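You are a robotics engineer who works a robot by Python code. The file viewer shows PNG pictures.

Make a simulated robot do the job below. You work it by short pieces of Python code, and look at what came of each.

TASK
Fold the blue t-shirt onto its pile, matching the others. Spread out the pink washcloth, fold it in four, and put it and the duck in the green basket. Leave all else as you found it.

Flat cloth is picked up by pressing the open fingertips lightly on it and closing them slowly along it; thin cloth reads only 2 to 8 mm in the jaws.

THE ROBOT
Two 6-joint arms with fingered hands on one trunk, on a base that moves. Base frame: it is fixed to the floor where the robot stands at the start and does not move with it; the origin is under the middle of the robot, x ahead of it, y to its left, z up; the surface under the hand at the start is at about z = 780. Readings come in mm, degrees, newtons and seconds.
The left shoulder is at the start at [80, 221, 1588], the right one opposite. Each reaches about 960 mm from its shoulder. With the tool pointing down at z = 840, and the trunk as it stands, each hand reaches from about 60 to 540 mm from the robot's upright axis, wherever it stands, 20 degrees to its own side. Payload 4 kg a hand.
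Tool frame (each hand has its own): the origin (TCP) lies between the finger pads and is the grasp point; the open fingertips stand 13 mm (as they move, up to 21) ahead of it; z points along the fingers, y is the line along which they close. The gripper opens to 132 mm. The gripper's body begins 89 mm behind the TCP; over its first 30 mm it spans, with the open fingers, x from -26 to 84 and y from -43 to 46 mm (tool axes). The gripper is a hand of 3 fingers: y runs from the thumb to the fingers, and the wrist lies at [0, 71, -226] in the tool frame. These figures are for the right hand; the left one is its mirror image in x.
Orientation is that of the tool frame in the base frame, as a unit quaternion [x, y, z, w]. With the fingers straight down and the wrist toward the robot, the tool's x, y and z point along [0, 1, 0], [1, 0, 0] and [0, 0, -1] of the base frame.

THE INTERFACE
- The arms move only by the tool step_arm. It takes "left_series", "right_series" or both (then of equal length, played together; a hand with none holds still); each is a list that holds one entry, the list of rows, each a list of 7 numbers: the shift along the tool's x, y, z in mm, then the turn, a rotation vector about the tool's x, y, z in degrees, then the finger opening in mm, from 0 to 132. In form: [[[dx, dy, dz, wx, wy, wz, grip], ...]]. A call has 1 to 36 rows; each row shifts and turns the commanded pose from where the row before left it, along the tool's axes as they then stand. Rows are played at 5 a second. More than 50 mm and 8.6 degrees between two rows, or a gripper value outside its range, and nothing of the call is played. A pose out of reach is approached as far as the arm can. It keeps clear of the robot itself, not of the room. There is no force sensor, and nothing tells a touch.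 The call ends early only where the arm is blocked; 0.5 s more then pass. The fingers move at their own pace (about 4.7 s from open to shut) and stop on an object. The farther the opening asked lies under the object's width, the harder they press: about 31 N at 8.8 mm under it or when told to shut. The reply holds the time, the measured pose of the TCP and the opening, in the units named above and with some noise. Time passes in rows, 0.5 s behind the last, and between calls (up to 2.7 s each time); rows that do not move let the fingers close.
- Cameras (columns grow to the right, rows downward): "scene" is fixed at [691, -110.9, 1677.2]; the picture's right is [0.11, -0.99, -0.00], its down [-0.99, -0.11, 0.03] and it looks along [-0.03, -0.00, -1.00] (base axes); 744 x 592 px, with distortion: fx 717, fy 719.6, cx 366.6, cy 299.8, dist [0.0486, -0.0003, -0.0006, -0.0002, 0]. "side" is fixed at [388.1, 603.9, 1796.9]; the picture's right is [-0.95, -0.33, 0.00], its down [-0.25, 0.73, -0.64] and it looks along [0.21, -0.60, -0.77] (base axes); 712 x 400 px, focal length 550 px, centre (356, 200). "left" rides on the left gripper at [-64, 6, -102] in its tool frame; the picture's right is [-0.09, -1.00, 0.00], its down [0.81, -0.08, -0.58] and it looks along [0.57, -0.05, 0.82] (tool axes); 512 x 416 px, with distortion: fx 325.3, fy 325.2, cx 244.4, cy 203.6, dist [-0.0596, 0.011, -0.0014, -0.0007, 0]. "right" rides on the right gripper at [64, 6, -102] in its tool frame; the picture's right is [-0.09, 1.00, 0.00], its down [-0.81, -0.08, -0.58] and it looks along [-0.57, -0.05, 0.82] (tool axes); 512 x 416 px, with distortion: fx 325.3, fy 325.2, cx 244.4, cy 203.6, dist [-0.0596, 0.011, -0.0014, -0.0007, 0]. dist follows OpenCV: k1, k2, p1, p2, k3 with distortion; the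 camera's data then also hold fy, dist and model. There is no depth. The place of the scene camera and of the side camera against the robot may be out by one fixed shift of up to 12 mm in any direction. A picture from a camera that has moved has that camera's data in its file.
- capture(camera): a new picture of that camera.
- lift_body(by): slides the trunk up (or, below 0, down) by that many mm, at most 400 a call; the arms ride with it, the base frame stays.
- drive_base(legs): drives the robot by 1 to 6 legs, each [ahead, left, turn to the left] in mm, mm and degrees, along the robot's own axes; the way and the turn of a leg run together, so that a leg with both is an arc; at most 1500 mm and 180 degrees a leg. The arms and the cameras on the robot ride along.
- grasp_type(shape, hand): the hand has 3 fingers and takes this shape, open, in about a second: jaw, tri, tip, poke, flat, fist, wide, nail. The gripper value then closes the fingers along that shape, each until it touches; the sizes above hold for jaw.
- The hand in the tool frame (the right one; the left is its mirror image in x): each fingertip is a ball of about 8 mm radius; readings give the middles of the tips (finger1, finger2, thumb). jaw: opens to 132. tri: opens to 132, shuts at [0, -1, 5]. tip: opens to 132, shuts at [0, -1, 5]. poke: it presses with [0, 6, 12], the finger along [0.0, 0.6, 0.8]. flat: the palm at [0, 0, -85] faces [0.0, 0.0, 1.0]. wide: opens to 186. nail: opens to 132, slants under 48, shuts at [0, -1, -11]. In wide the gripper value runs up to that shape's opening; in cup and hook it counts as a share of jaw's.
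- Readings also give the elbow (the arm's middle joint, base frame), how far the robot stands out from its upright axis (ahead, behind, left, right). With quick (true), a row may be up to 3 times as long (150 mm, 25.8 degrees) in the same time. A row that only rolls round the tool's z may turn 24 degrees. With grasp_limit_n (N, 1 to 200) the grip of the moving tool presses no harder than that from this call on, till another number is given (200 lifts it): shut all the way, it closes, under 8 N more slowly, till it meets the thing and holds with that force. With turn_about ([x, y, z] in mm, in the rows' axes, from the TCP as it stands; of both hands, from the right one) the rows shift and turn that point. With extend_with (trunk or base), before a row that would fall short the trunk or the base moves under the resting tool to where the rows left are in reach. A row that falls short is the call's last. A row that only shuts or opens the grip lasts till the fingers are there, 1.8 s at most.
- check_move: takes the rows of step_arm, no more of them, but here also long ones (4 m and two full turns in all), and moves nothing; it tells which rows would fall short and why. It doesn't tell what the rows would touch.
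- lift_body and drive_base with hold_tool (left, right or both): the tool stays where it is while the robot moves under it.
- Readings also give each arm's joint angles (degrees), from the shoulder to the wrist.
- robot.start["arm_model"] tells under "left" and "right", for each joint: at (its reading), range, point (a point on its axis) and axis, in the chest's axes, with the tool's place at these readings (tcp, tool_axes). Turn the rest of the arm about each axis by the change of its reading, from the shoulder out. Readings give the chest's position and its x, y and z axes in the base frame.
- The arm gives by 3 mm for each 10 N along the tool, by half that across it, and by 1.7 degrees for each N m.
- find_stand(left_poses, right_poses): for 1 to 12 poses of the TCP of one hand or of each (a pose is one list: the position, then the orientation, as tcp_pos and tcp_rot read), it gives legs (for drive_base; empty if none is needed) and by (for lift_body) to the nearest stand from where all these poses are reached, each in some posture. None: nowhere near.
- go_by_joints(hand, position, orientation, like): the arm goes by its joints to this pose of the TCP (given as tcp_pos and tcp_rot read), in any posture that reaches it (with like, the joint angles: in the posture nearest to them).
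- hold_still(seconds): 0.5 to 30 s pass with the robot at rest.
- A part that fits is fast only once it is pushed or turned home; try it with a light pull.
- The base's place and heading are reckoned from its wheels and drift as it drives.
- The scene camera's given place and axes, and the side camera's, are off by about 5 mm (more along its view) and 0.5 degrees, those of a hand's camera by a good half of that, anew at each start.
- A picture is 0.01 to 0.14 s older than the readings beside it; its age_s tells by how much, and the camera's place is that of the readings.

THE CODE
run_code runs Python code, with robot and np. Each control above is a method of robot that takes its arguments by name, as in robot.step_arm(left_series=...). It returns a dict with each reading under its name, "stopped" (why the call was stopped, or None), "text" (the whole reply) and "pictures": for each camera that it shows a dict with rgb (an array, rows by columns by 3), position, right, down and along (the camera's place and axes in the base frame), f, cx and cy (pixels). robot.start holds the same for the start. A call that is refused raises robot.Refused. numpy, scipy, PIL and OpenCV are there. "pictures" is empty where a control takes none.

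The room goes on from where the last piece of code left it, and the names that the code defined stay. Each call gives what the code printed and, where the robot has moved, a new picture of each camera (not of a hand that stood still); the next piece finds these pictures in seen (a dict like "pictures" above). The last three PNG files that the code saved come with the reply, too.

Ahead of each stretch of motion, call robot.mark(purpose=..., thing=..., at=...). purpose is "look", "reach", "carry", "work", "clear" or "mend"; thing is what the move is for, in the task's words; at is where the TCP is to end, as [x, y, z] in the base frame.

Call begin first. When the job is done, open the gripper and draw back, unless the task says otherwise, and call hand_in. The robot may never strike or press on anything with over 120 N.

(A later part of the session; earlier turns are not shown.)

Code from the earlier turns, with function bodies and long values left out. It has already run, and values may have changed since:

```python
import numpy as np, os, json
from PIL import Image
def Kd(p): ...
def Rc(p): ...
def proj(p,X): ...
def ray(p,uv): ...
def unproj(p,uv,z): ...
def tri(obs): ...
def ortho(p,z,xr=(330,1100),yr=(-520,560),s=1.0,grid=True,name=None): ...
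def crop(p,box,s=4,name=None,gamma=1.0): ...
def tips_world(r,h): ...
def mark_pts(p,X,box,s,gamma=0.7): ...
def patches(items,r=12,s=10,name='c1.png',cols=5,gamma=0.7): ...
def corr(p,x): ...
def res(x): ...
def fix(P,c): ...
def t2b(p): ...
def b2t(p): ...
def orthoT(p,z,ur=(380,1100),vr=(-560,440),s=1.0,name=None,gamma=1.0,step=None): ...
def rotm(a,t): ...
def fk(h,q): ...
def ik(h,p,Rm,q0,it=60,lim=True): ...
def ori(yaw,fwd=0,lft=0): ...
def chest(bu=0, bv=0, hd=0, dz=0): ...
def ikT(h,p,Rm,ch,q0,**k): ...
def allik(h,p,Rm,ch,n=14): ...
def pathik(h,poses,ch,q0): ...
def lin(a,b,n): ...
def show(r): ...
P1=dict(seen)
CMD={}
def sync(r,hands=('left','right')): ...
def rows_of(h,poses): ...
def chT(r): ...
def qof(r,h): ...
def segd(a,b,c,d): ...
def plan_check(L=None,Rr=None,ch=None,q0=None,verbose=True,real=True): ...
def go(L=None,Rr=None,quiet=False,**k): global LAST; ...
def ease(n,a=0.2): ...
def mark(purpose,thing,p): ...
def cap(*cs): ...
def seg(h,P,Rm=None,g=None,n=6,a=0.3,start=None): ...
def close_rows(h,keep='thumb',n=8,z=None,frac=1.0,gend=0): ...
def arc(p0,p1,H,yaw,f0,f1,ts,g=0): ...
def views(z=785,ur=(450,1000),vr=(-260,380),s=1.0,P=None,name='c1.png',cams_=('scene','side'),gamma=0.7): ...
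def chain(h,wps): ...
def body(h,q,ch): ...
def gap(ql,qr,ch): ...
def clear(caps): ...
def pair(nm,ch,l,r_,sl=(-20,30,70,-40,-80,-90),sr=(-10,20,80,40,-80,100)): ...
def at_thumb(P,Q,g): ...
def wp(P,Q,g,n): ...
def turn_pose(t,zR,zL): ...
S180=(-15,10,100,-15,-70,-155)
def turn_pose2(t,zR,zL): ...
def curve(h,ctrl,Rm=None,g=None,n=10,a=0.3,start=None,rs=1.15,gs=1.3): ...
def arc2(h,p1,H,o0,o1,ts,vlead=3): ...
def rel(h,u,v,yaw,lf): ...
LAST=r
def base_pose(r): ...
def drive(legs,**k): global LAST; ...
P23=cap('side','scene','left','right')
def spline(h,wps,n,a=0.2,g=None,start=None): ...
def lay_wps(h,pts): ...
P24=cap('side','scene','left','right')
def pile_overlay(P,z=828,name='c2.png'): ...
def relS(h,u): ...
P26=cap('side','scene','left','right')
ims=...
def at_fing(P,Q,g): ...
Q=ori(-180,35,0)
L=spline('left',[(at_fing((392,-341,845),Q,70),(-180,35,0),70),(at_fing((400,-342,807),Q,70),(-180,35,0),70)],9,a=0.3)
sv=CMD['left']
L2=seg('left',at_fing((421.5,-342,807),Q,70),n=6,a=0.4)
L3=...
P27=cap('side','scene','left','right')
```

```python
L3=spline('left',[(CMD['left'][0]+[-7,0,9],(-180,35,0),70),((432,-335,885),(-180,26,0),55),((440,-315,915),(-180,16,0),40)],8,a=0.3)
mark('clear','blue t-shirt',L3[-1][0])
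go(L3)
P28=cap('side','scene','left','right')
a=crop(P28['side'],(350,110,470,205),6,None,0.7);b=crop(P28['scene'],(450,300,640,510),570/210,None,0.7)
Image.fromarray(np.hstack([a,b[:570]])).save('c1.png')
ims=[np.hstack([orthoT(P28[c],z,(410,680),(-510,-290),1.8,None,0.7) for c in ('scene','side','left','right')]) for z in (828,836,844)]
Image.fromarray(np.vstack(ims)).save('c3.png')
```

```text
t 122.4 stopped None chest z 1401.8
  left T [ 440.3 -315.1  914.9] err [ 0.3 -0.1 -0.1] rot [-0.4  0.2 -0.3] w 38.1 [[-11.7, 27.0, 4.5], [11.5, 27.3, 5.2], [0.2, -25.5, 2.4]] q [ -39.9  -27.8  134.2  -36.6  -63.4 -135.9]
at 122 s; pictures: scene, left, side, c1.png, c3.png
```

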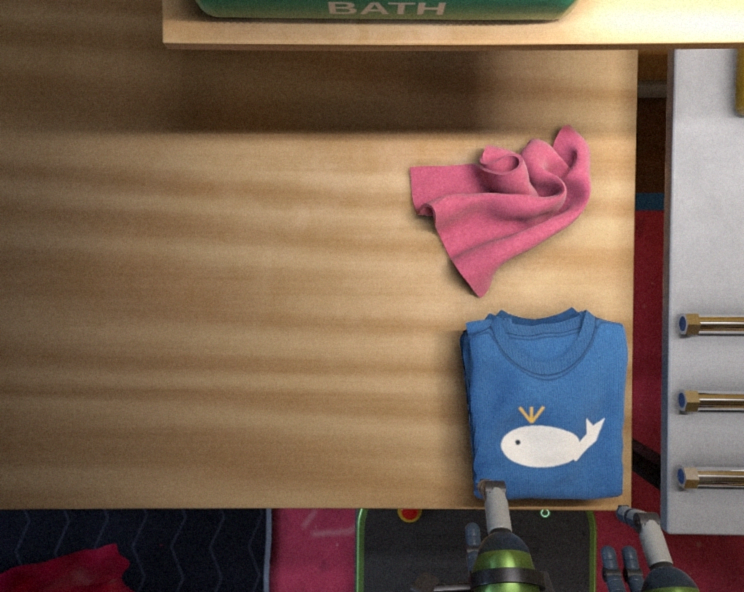

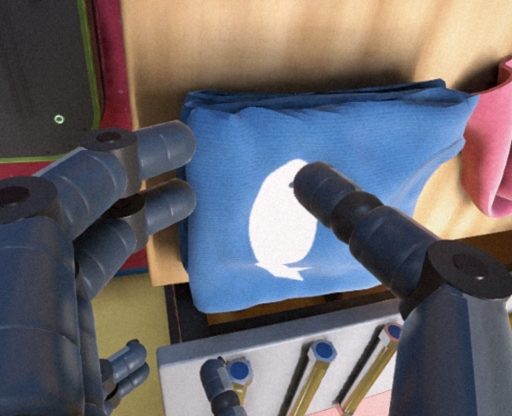

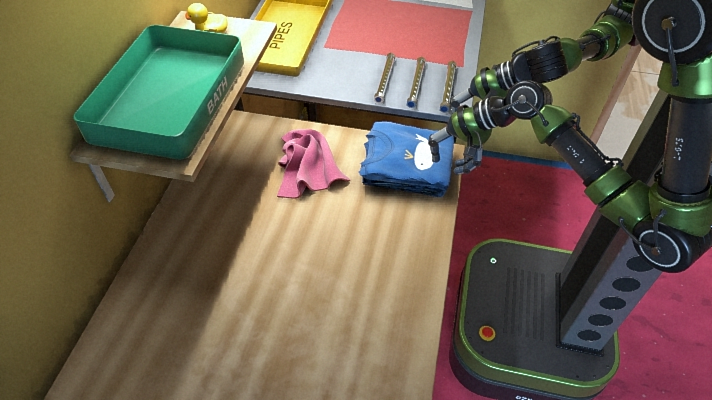

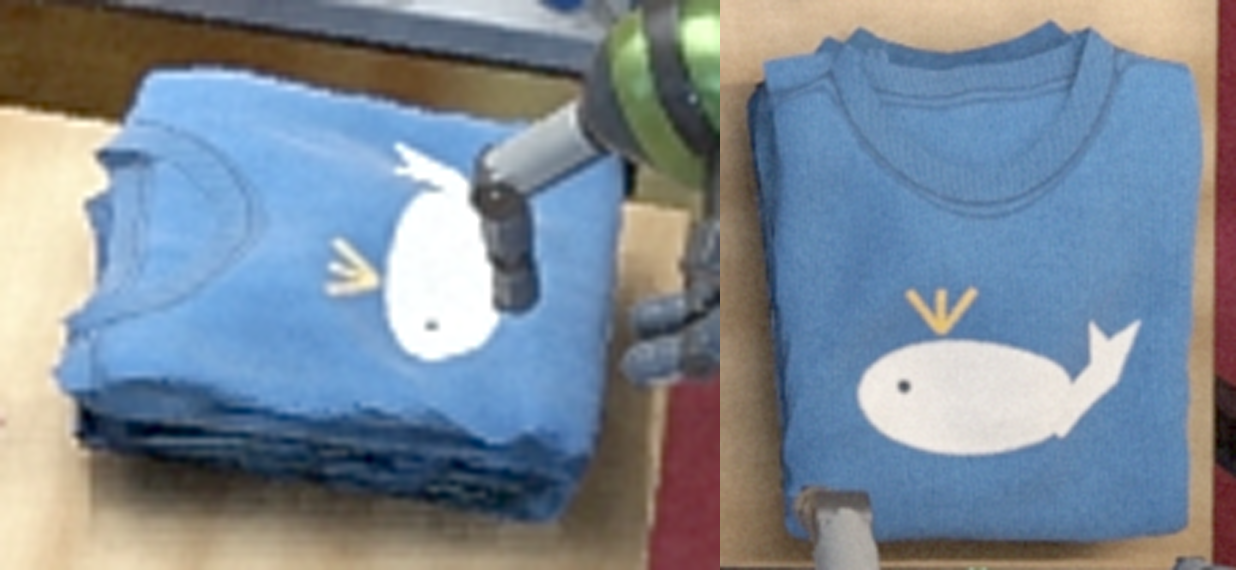

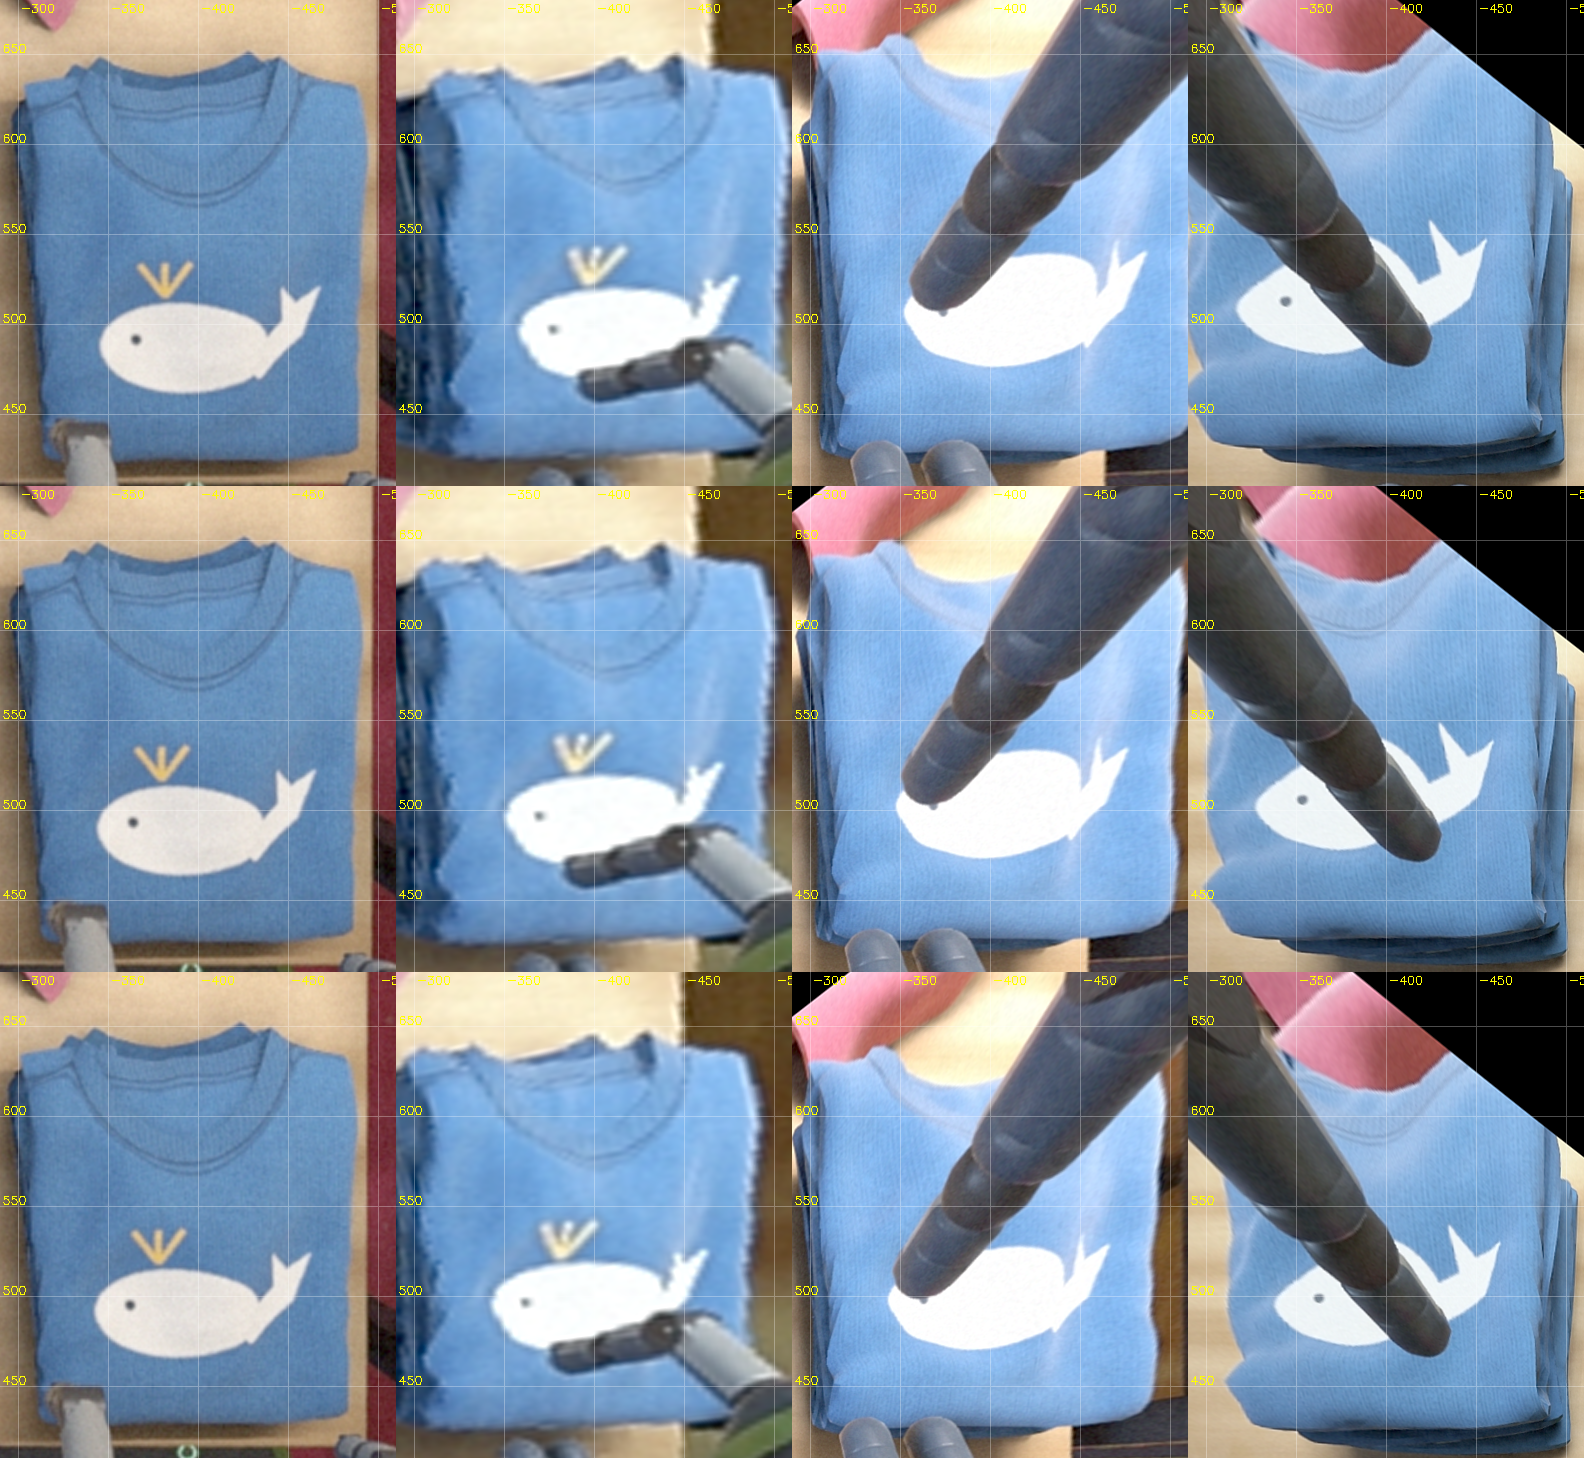

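```python
a=orthoT(P28['scene'],788,(630,900),(-490,-210),3,None,0.8);b=orthoT(P28['side'],788,(630,900),(-490,-210),3,None,0.8)
Image.fromarray(np.hstack([a,b])).save('c1.png')
Image.fromarray(np.hstack([crop(P23['left'],(190,0,400,160),3.5,None,1.1),crop(P24['left'],(270,0,480,160),3.5,None,1.1)])).save('c2.png')
crop(P1['right'],(310,0,512,200),4,'c3.png',1.0);
```

```text
at 122 s; pictures: c1.png, c2.png, c3.png
```

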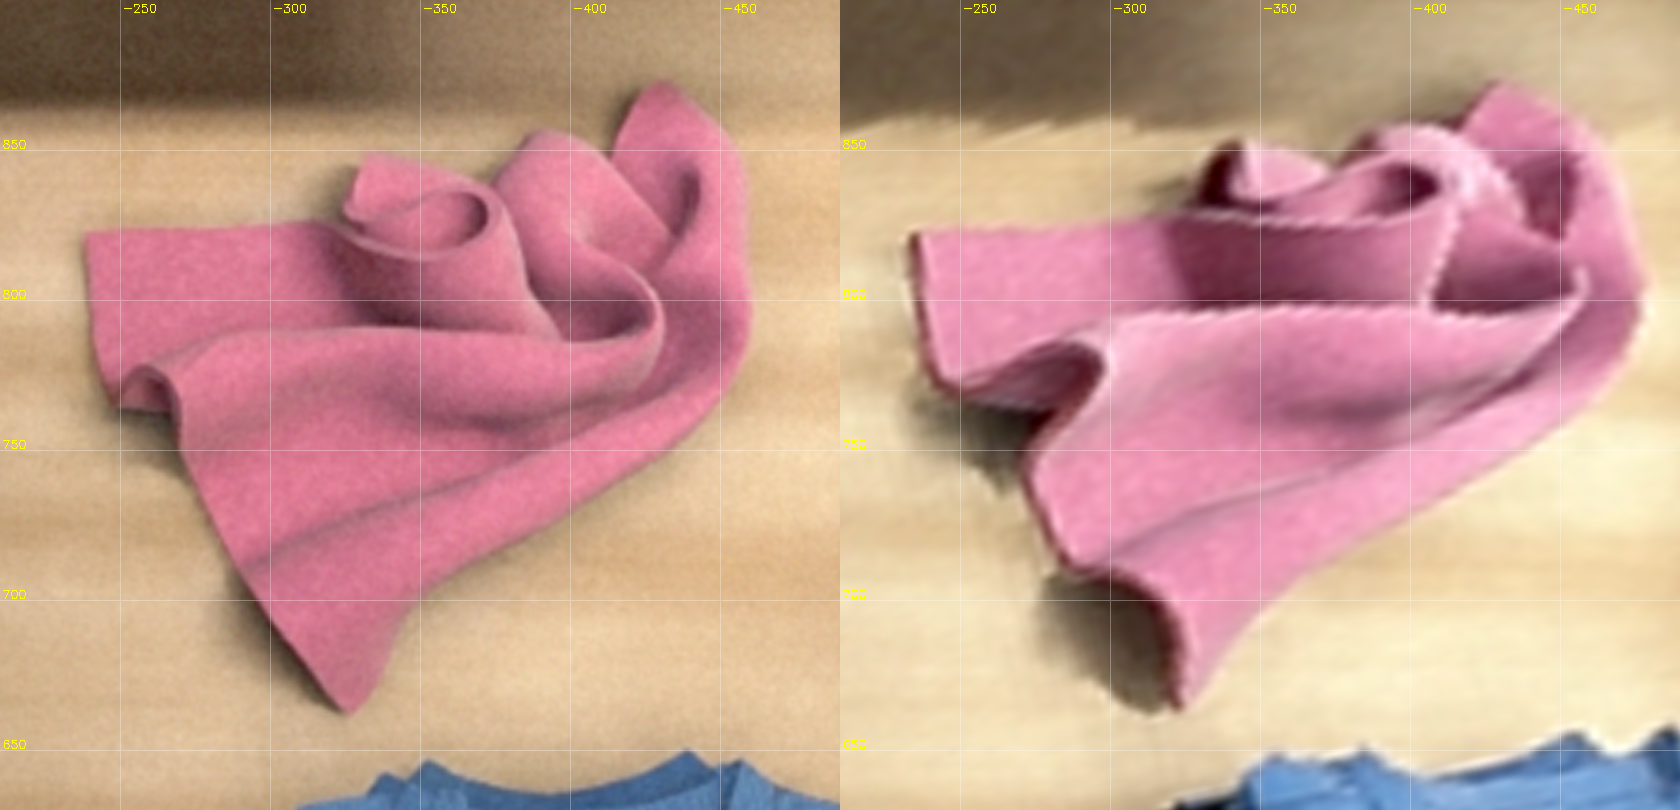

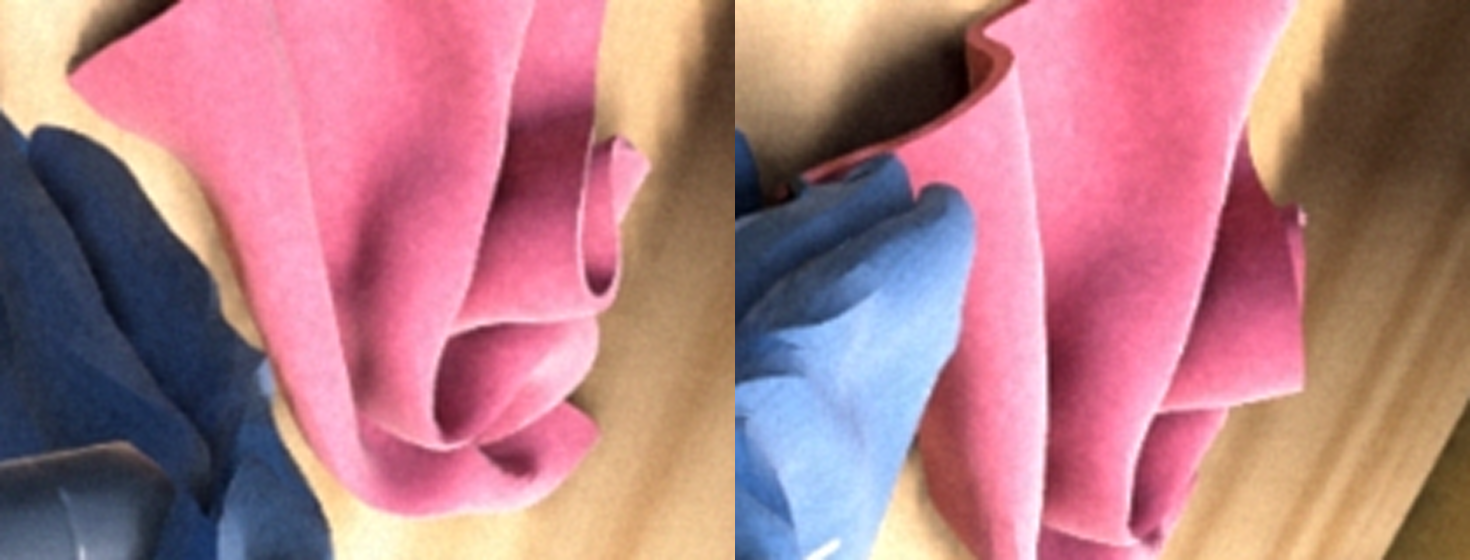

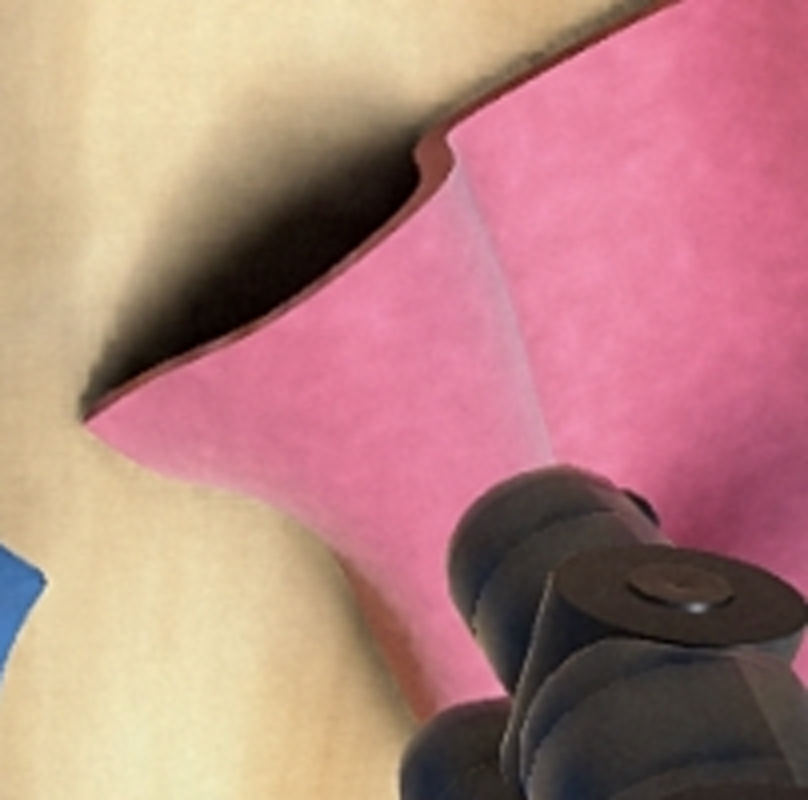

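```python
def from_ortho(p,uv_list,z=788,ur=(630,900),vr=(-490,-210),s=3,x0=0):
    return [proj(p,t2b((ur[1]-y/s,vr[1]-(x-x0)/s,z)))[0] for x,y in uv_list]
ea=[(86,234),(95,330),(108,400),(122,392),(135,372),(158,368),(178,392),(180,450),(205,510),(240,572),(262,605),(288,638),(318,675),(347,713)]
eb=[(918,235),(928,330),(945,385),(1000,385),(1045,355),(1090,342),(1108,375),(1032,462),(1045,515),(1075,568),(1120,572),(1160,595),(1182,645),(1183,710)]
E=[]
for a,b in zip(from_ortho(P28['scene'],ea),from_ortho(P28['side'],eb,x0=840)):
    X,e=tri([(P28['scene'],a),(P28['side'],b)]);E.append(b2t(X));print(b2t(X),e)
E=np.array(E);print(np.cumsum(np.linalg.norm(np.diff(E,axis=0),axis=1)))
for base in ((140,-200,0,-186),(140,-200,0,-240)):
    ch=chest(*base);print(base)
    pair('grasp',ch,((795,-255,795),(-185,0,0)),((692,-308,805),(132,22,-25)),S180,(-15,10,100,-50,-70,-100))
    pair('hang',ch,((760,10,1080),(-125,0,0)),((760,-210,1080),(182,15,0)),S180,S180)
    pair('lay',ch,((530,10,800),(-125,10,0)),((530,-210,805),(182,35,0)),S180,S180)
    pair('far corners',ch,((790,25,795),(-176,0,0)),((790,-235,795),(180,0,0)),S180,S180)
```

```text
[ 822.7 -238.8  784.4] [array([-0. , -0.2]), array([0.1, 0. ])]
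[ 790.7 -241.8  785. ] [array([-0.1, -0.3]), array([0.1, 0. ])]
[ 769.1 -245.3  788.4] [array([-0.6, -2. ]), array([ 1.1, -0. ])]
[ 767.1 -249.7  804.7] [array([0.1, 0.5]), array([-0.3, -0. ])]
[ 772.3 -252.9  818.8] [array([0.1, 0.4]), array([-0.2, -0. ])]
[ 773.  -259.4  828.4] [array([0. , 0.1]), array([-0., -0.])]
[ 764.2 -266.2  826.8] [array([0.3, 1.2]), array([-0.6, -0. ])]
[ 747.3 -270.3  791.8] [array([0.5, 1.9]), array([-1.,  0.])]
[ 729.3 -278.6  787.4] [array([0.2, 0.6]), array([-0.3,  0. ])]
[ 710.2 -289.9  786.4] [array([-0.2, -0.7]), array([ 0.4, -0. ])]
[ 702.3 -294.6  800. ] [array([-1.1, -3.4]), array([ 1.8, -0.1])]
[ 692.2 -301.9  807.2] [array([-1.3, -4.1]), array([ 2.1, -0.2])]
[ 678.5 -312.9  802.2] [array([-0.9, -2.8]), array([ 1.4, -0.1])]
[ 662.9 -325.6  786.8] [array([-0.2, -0.5]), array([ 0.3, -0. ])]
[ 32.2  54.4  71.4  86.7  98.4 109.6 148.7 169.1 191.2 207.6 222.  240.3 265.6]
(140, -200, 0, -186)
grasp        L [ -28   35   45  -21  -45 -147] 0 R [-35   9  73 -74 -81 -85] 0 gap 3 (0, 2) box 327
hang         L [  -8   32  101  -37 -107 -136] 0 R [ -26   24  108  -20  -81 -162] 0 gap 82 (6, 2) box 323
lay          L [ -17  -21  113  -43  -73 -100] 0 R [-59 -20 101 -77 -57 -91] 0 gap 91 (2, 3) box 324
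far corners  L [   0   20   70   -4  -50 -172] 14 R [ -20   26   60  -17  -49 -153] 0 gap 145 (2, 2) box 275
(140, -200, 0, -240)
grasp        L [ -28   32   59  -18  -55 -151] 0 R [-35   8  84 -73 -84 -94] 0 gap -29 (0, 2) box 327
hang         L [  -8   37  102  -38 -113 -141] 0 R [ -26   30  111  -20  -88 -165] 0 gap 83 (6, 2) box 323
lay          L [ -17  -21  122  -41  -80 -106] 0 R [ -59  -21  112  -72  -59 -101] 0 gap 91 (2, 3) box 324
far corners  L [   0   19   79   -3  -59 -172] 17 R [ -20   25   71  -15  -59 -156] 0 gap 144 (2, 2) box 275
at 122 s; pictures: none, as the robot has not moved
```

```python
mark('reach','pink washcloth',(472,-262,900))
drive([[60,205,0.6]])
P29=cap('scene','side','left','right')
```

```text
t 124.5 stopped None base [160.5, -185.3, 6.6] chest [161.5, -183.9, 1401.7]
left T [ 500.8 -107.7  915. ] w 38.8 tips [[-11.3, 28.1, 5.9], [11.7, 27.4, 5.8], [0.0, -29.2, 3.9]] q [-40.1, -27.7, 0.0, 134.2, -37.0, -63.6, -135.8]
right T [ 470.9 -259.4  900.4] w 33.2 tips [[12.4, 24.9, 5.1], [-11.7, 24.2, 5.2], [-0.7, -26.1, 4.0]] q [-53.8, -29.1, 0.0, 131.6, -47.0, -66.9, -120.3]
base T [ 138.5 -202.3    0. ] 0.09999999999999964 cmd [ 500.8 -109.1  915. ] [ 471.6 -260.6  900.5]
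at 125 s; pictures: scene, right, left, side
```

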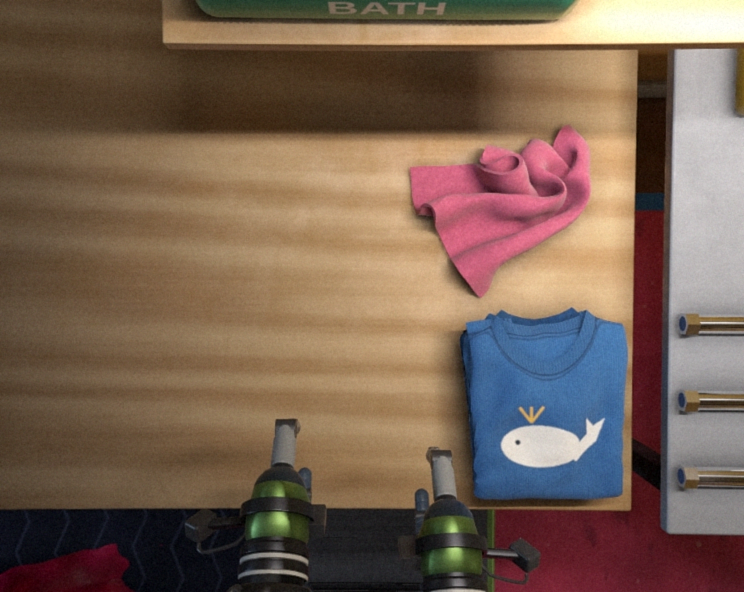

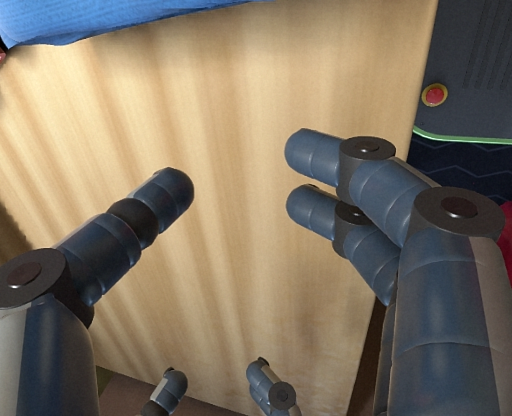

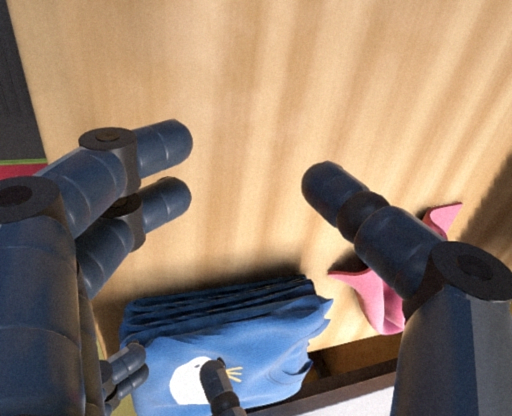

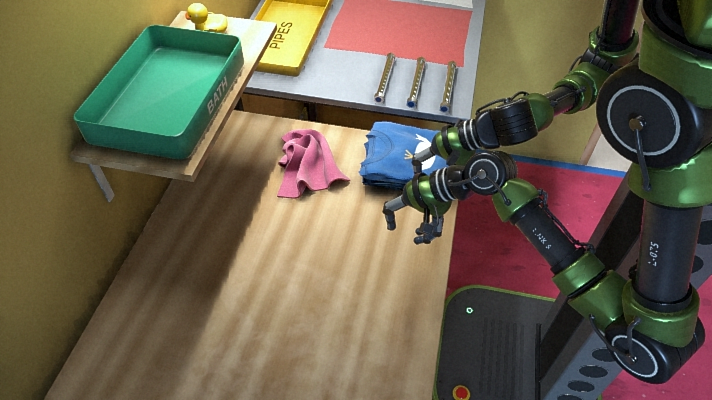

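```python
print(b2t(unproj(P29['left'],[(327,272),(463,203)],784)))
sync(LAST);CMD['left'][2]=40;CMD['right'][2]=34
d=np.array([0.574,-0.819,0]);E0=np.array([691,-304.,790])
oB=(125,32*d[0],32*d[1]);QB=ori(*oB)
hov=at_fing(E0-24*d+[0,0,22],QB,36)
Rr=spline('right',[((580,-262,885),(150,20,-12),36),(hov,oB,36)],14,a=0.3)
L=spline('left',[((620,-40,900),(-174,8,0),36),((745,-25,875),(-172,0,0),34)],14,a=0.3)
plan_check(L,Rr)
```

```text
[[ 666.4 -325.5  784. ]
 [ 834.2 -238.6  784. ]]
left n 14 ikerr 0.0 qmin [ -38.6  -26.9   92.3  -35.8  -67.5 -164.5] qmax [  -6.8   13.1  133.7  -10.4  -61.7 -137.2] dq 6 {'shelf': 101, 'box': 297, 'table': 110} step 27.6 1.9
right n 14 ikerr 0.0 qmin [ -52.6  -28.2   73.8  -71.8  -89.8 -120.9] qmax [-36.1  12.4 131.  -46.6 -66.9 -86.1] dq 7 {'shelf': 219, 'box': 492, 'table': 37} step 24.8 6.8
arm-arm 55 at row 6
every row is in reach
left fingertips at the last pose, as now bent (base frame): [[713.0, 63.0, 870.0], [719.0, 40.0, 870.0], [771.0, 65.0, 872.0]]
right fingertips at the last pose, as now bent (base frame): [[697.0, -215.0, 813.0], [715.0, -199.0, 813.0], [734.0, -239.0, 841.0]]
at 125 s; pictures: scene, side
```

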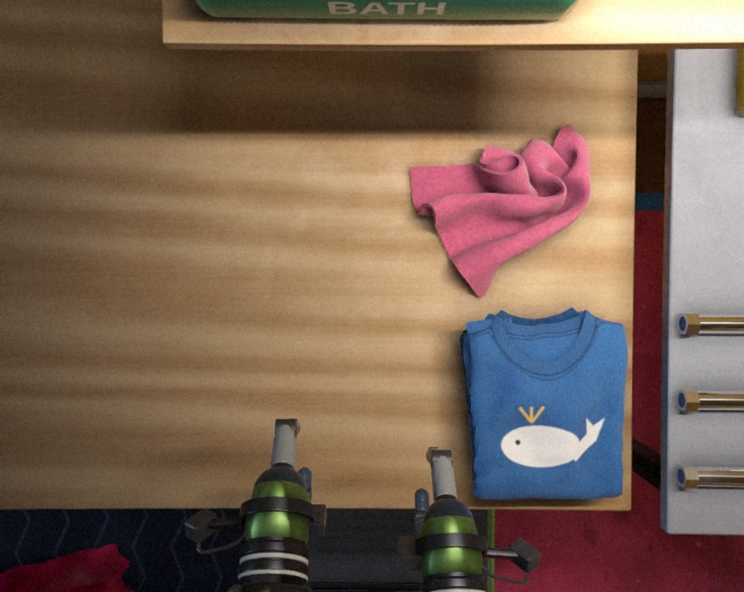

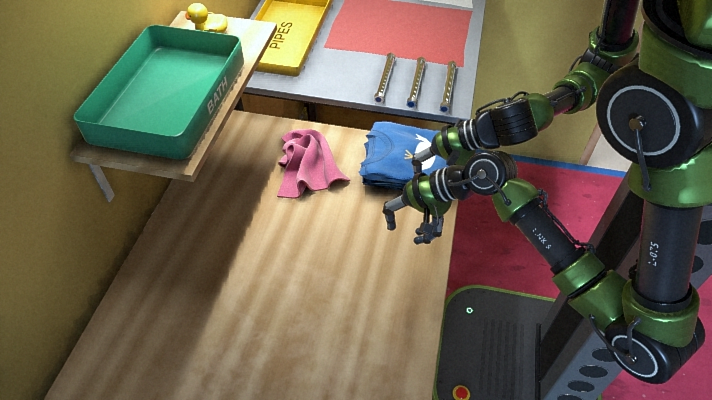

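```python
def pile_gap(h,poses):
    m=1e3
    for p,Q,g in poses:
        sx=1 if h=='right' else -1
        for t,rad in (((12,8+g/2,5),9),((-12,8+g/2,5),9),((0,-9-g/2,4),9),((12,32+g/3,-14),12),((-12,32+g/3,-14),12),((0,-32-g/3,-14),12),((12,48+g/5,-38),14),((-12,48+g/5,-38),14),((0,-48-g/5,-38),14),((sx*70,6,-108),20),((0,0,-120),45)):
            X=p+Q@np.array(t,float);m=min(m,np.linalg.norm(np.maximum(0,np.maximum(np.array((425,-494,780))-X,X-np.array((650,-298,848)))))-rad)
    return m
print(pile_gap('right',Rr))
mark('reach','pink washcloth',at_fing(E0+9*d,QB,36))
go(L,Rr)
P30=cap('scene','side','left','right')
a=orthoT(P30['right'],800,(630,780),(-390,-240),4,None,0.9);b=orthoT(P30['right'],785,(630,780),(-390,-240),4,None,0.9)
Image.fromarray(np.hstack([a,b])).save('c1.png')
```

```text
4.704871025443515
t 128.5 stopped None chest z 1401.8
  left T [744.4 -26.4 876. ] err [-0.6 -1.4  1. ] rot [-0.2 -0.2 -0.3] w 34.3 [[-11.4, 25.8, 5.9], [12.1, 26.2, 6.5], [-0.4, -27.6, 3.9]] q [  -6.7   12.3   94.   -10.   -67.2 -164.8]
  right T [ 688.6 -300.8  830.1] err [ 0.3 -0.6 -0.1] rot [-0.1 -0.2  0.2] w 34.6 [[12.1, 25.7, 5.6], [-11.8, 26.1, 5.0], [0.0, -27.2, 3.0]] q [-36.6  11.8  74.8 -72.2 -90.2 -86.1]
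at 128 s; pictures: scene, right, left, side, c1.png
```

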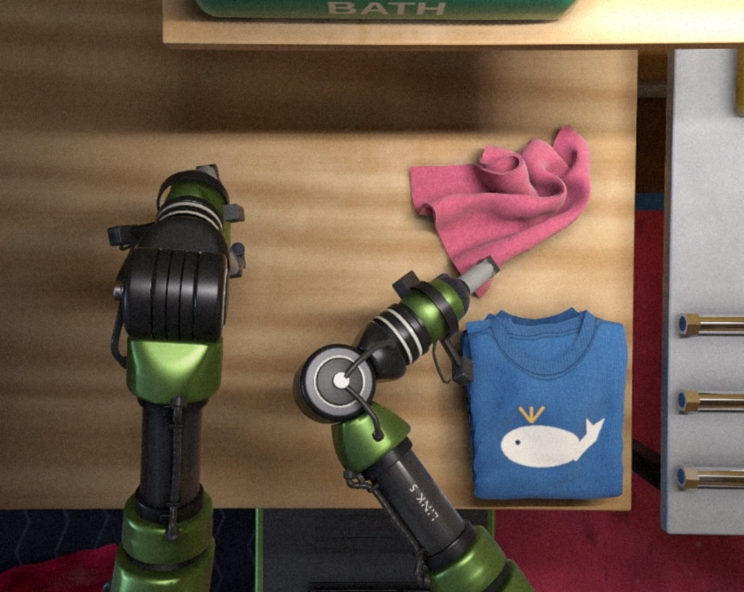

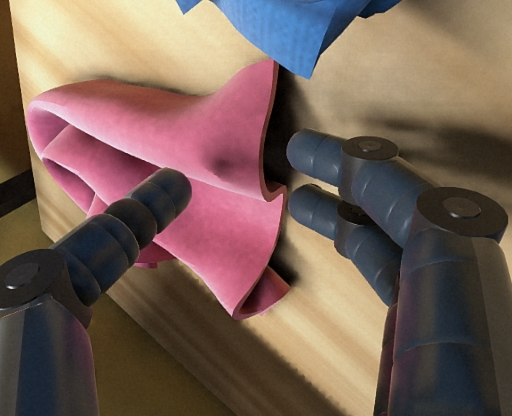

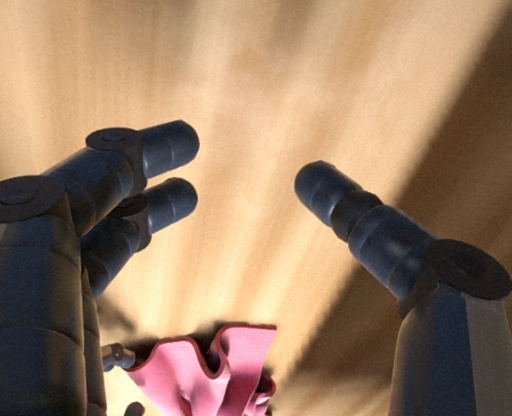

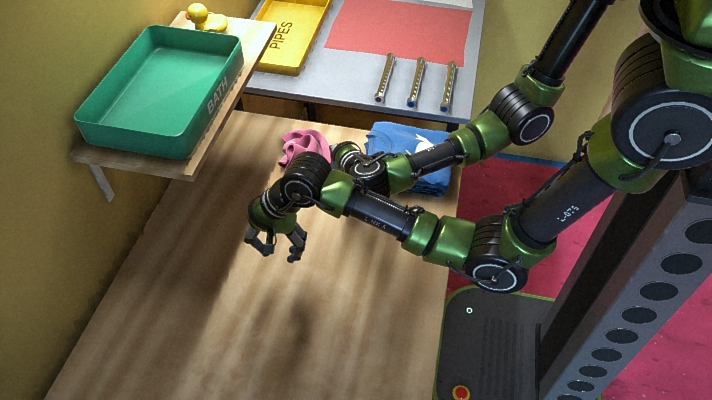

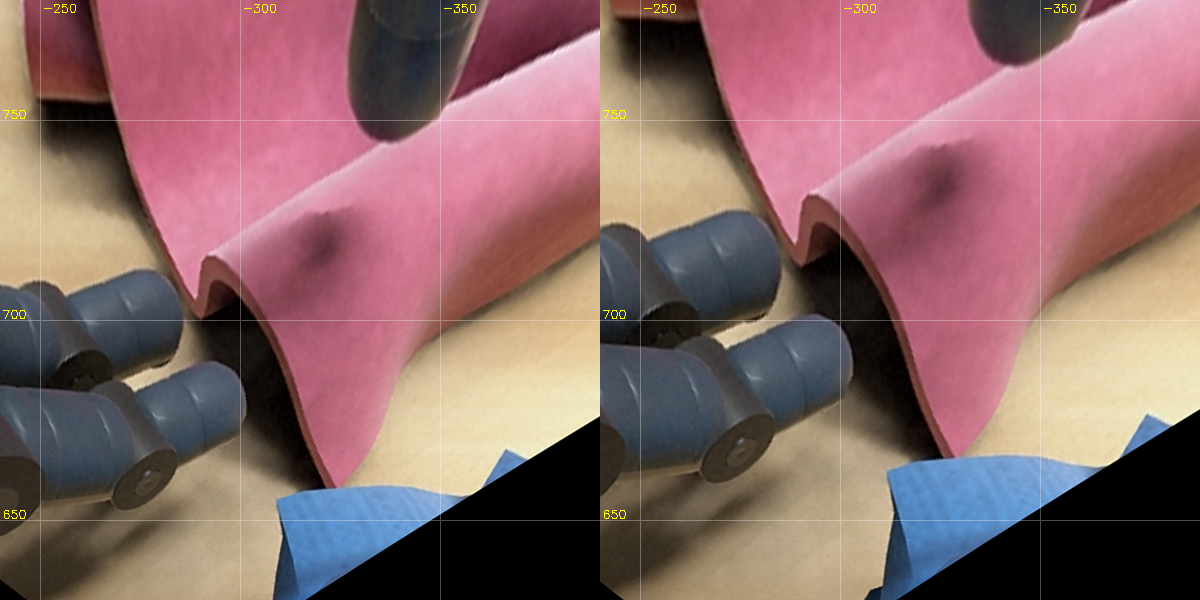

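```python
E0=np.array([692.5,-305.5,789.8])
Rr=curve('right',[at_fing(E0-24*d+[0,0,2],QB,36),at_fing(E0-22*d,QB,36),at_fing(E0+10*d,QB,36)],QB,36,n=8,a=0.35)
print(pile_gap('right',Rr))
go(None,Rr)
```

```text
5.835867627031902
t 130.4 stopped None chest z 1401.7
  right T [ 709.3 -330.6  807.8] err [ 0.  -1.1 -0.2] rot [-0.1 -0.2  0.2] w 34.6 [[12.1, 25.7, 5.6], [-11.8, 26.1, 5.0], [0.0, -27.2, 3.0]] q [-32.   12.6  69.9 -72.7 -84.6 -83.6]
at 130 s; pictures: scene, right, side
```

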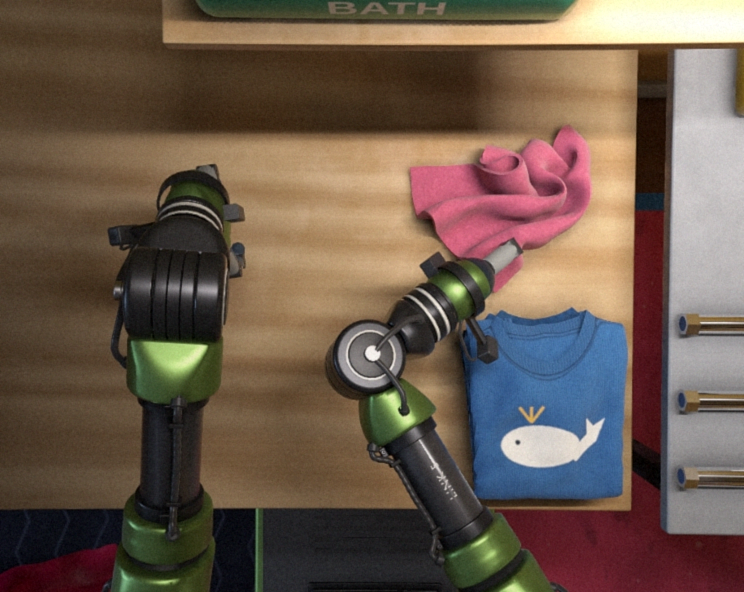

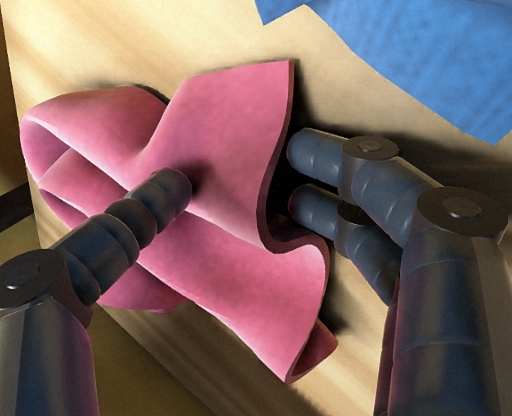

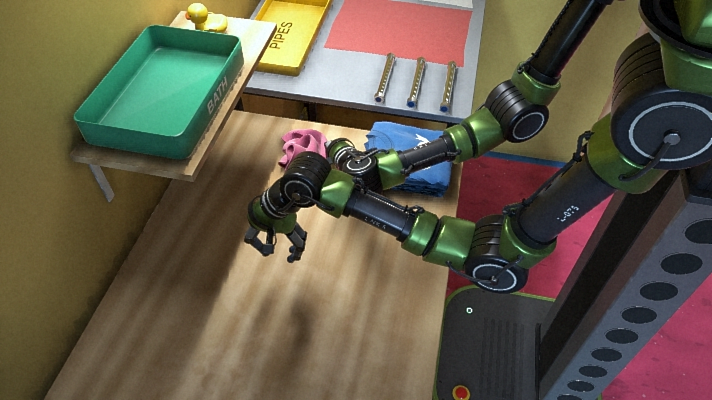

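```python
p0=CMD['right'][0].copy()
Rr=[(p0+[0,0,-5.5*i/9]-d*2*i/9,QB,36*(1-i/9)) for i in range(1,10)];Rr+=[Rr[-1]]
go(None,Rr)
P31=cap('right','scene')
crop(P31['right'],(120,30,400,330),3,'c1.png',0.9);
```

```text
t 132.9 stopped None chest z 1401.7
  right T [ 708.3 -328.8  802.4] err [ 0.2 -0.9 -0.1] rot [-0.1 -0.2  0.2] w 9.1 [[12.2, 7.2, 2.2], [-12.7, 7.8, 3.0], [-0.8, -6.4, 0.0]] q [-32.2  12.9  68.6 -72.8 -84.5 -82.5]
at 133 s; pictures: scene, right, side, c1.png
```

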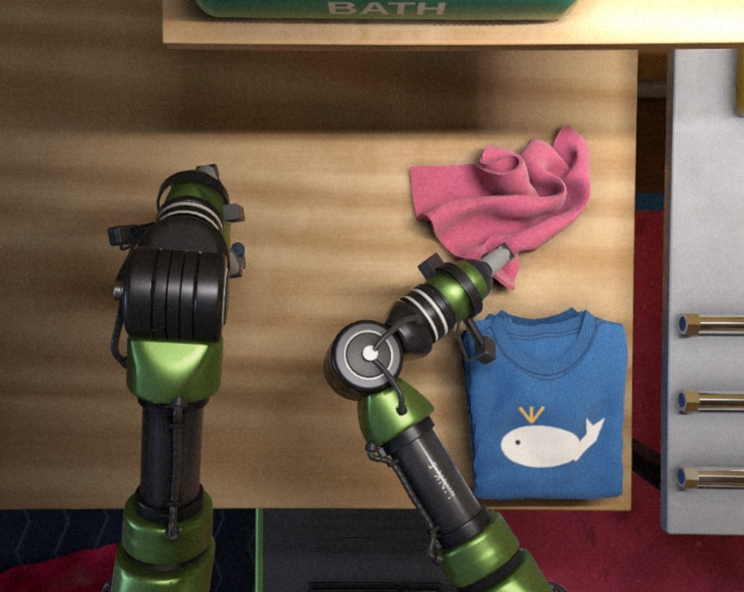

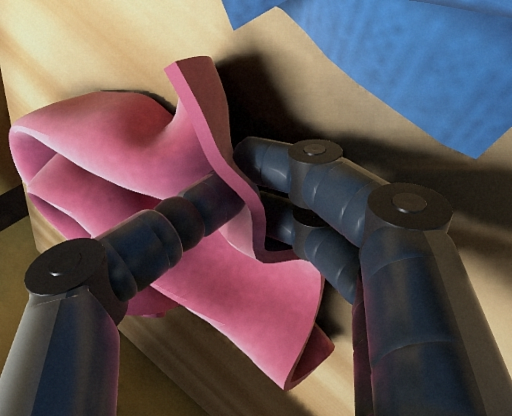

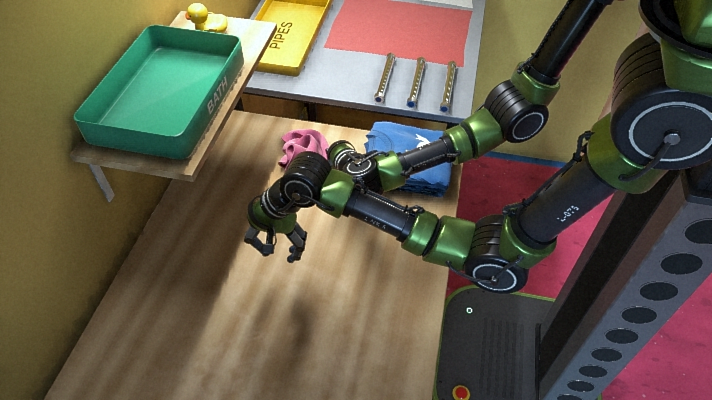

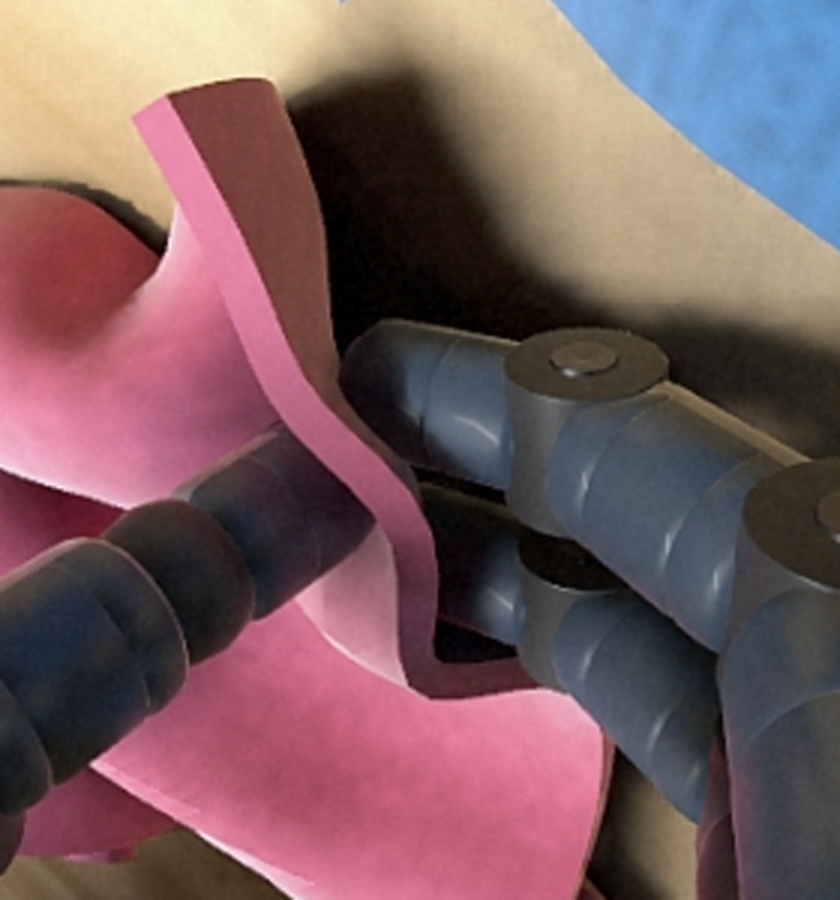

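```python
ch=chT(LAST)
for o in ((165,10,0),(165,10,10),(175,12,10),(180,12,15)):
    pair(str(o),ch,((795,-254,795),(-185,0,0)),((716,-335,835),o),S180,S180)
Rr=spline('right',[((712,-332,822),(140,14,-16)),((718,-336,838),(175,10,10))],12,a=0.3)
L=spline('left',[((770,-120,868),(-176,0,0),34),((793,-235,850),(-183,0,0),34),((794,-254,826),(-185,0,0),34)],12,a=0.3)
plan_check(L,Rr);print(pile_gap('right',Rr))
```

```text
(165, 10, 0) L [ -28   34   47  -21  -45 -147] 0 R [ -15    4   95  -25  -55 -143] 0 gap 7 (2, 3) box 329
(165, 10, 10) L [ -28   34   47  -21  -45 -147] 0 R [ -10    2   97  -12  -52 -147] 0 gap 30 (2, 3) box 329
(175, 12, 10) L [ -28   34   47  -21  -45 -147] 0 R [  -8    1   97   -4  -46 -161] 0 gap 32 (2, 3) box 329
(180, 12, 15) L [ -28   34   47  -21  -45 -147] 0 R [  -5    0   97    9  -44 -172] 5 gap 44 (2, 3) box 329
left n 12 ikerr 0.1 qmin [ -27.8   13.1   55.3  -18.7  -66.9 -164.3] qmax [  -7.1   32.1   92.4  -10.5  -51.3 -150.2] dq 5 {'shelf': 71, 'box': 325, 'table': 61} step 31.7 1.7
right n 12 ikerr 0.1 qmin [ -31.8    1.8   68.7  -72.   -83.7 -162. ] qmax [ -8.   13.1  97.2  -2.9 -49.2 -83.7] dq 11 {'shelf': 165, 'box': 523, 'table': 11} step 7.1 7.0
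arm-arm 43 at row 11
every row is in reach
left fingertips at the last pose, as now bent (base frame): [[791.0, -153.0, 821.0], [791.0, -177.0, 821.0], [844.0, -163.0, 823.0]]
right fingertips at the last pose, as now bent (base frame): [[746.0, -265.0, 833.0], [744.0, -242.0, 836.0], [758.0, -254.0, 839.0]]
-4.728944531359245
at 133 s; pictures: scene, side
```

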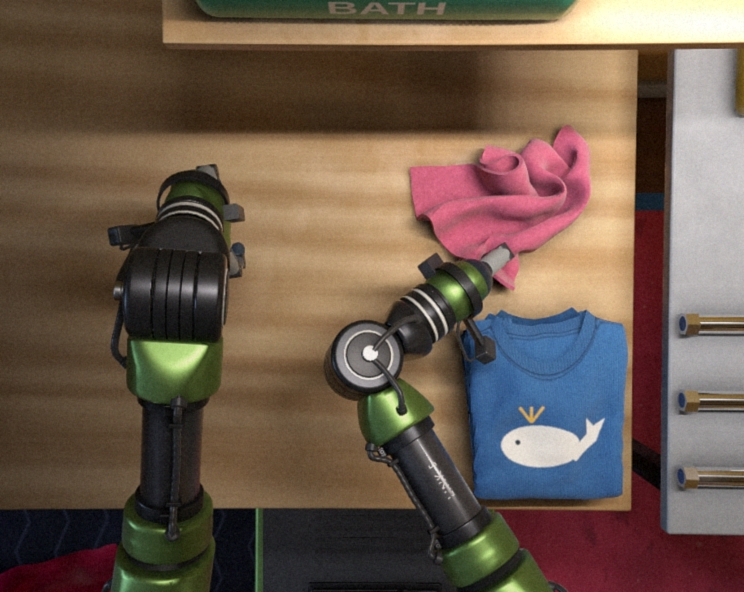

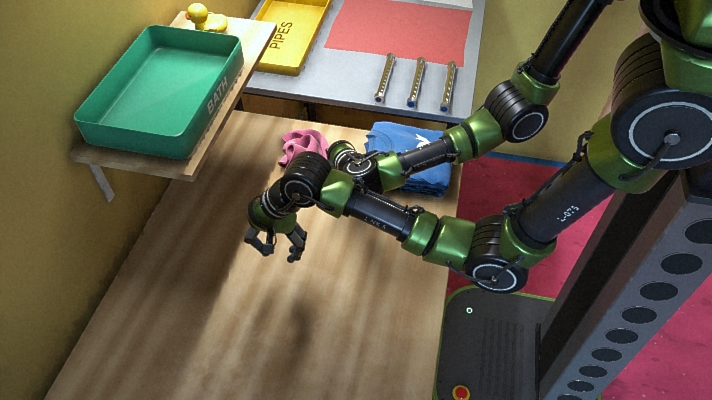

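```python
Rr=spline('right',[((720,-331,828),(136,15,-19)),((730,-336,850),(172,8,10))],12,a=0.3)
L=spline('left',[((770,-120,872),(-176,0,0),34),((795,-232,858),(-183,0,0),34)],12,a=0.3)
plan_check(L,Rr,real=False);print(pile_gap('right',Rr))
assert pile_gap('right',Rr)>3
mark('reach','pink washcloth',(795,-254,795))
go(L,Rr)
P32=cap('scene','side','left','right')
a=orthoT(P32['left'],784,(700,880),(-360,-180),3.5,None,0.9);b=orthoT(P32['side'],784,(700,880),(-360,-180),3.5,None,0.9)
Image.fromarray(np.hstack([a,b])).save('c1.png')
```

```text
left n 12 ikerr 0.1 qmin [ -26.    13.1   64.4  -17.3  -66.9 -164.3] qmax [  -7.    29.9   92.5  -10.4  -57.9 -152.6] dq 4 {'shelf': 66, 'box': 325, 'table': 93} step 25.3 1.5
right n 12 ikerr 0.0 qmin [ -31.7    4.7   68.7  -72.   -83.7 -158.7] qmax [ -8.1  13.3  96.2  -4.7 -53.9 -83.9] dq 11 {'shelf': 144, 'box': 522, 'table': 12} step 11.2 6.8
arm-arm 60 at row 11
4.406289642645483
t 135.8 stopped None chest z 1401.7
  left T [ 794.3 -234.1  858.9] err [-0.7 -2.1  0.9] rot [ 0.2 -0.3  0.1] w 34.3 [[-11.4, 25.8, 5.9], [12.1, 26.2, 6.5], [-0.4, -27.6, 3.9]] q [ -26.3   29.1   66.1  -17.7  -58.5 -152.3]
  right T [ 730.2 -338.1  849.9] err [ 0.2 -2.1 -0.1] rot [ 0.4 -0.2  0.2] w 8.4 [[12.9, 7.6, 2.3], [-12.7, 7.8, 3.0], [-0.1, -5.1, -0.3]] q [  -7.9    4.7   96.8   -4.1  -53.7 -159.2]
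at 136 s; pictures: scene, right, left, side, c1.png
```

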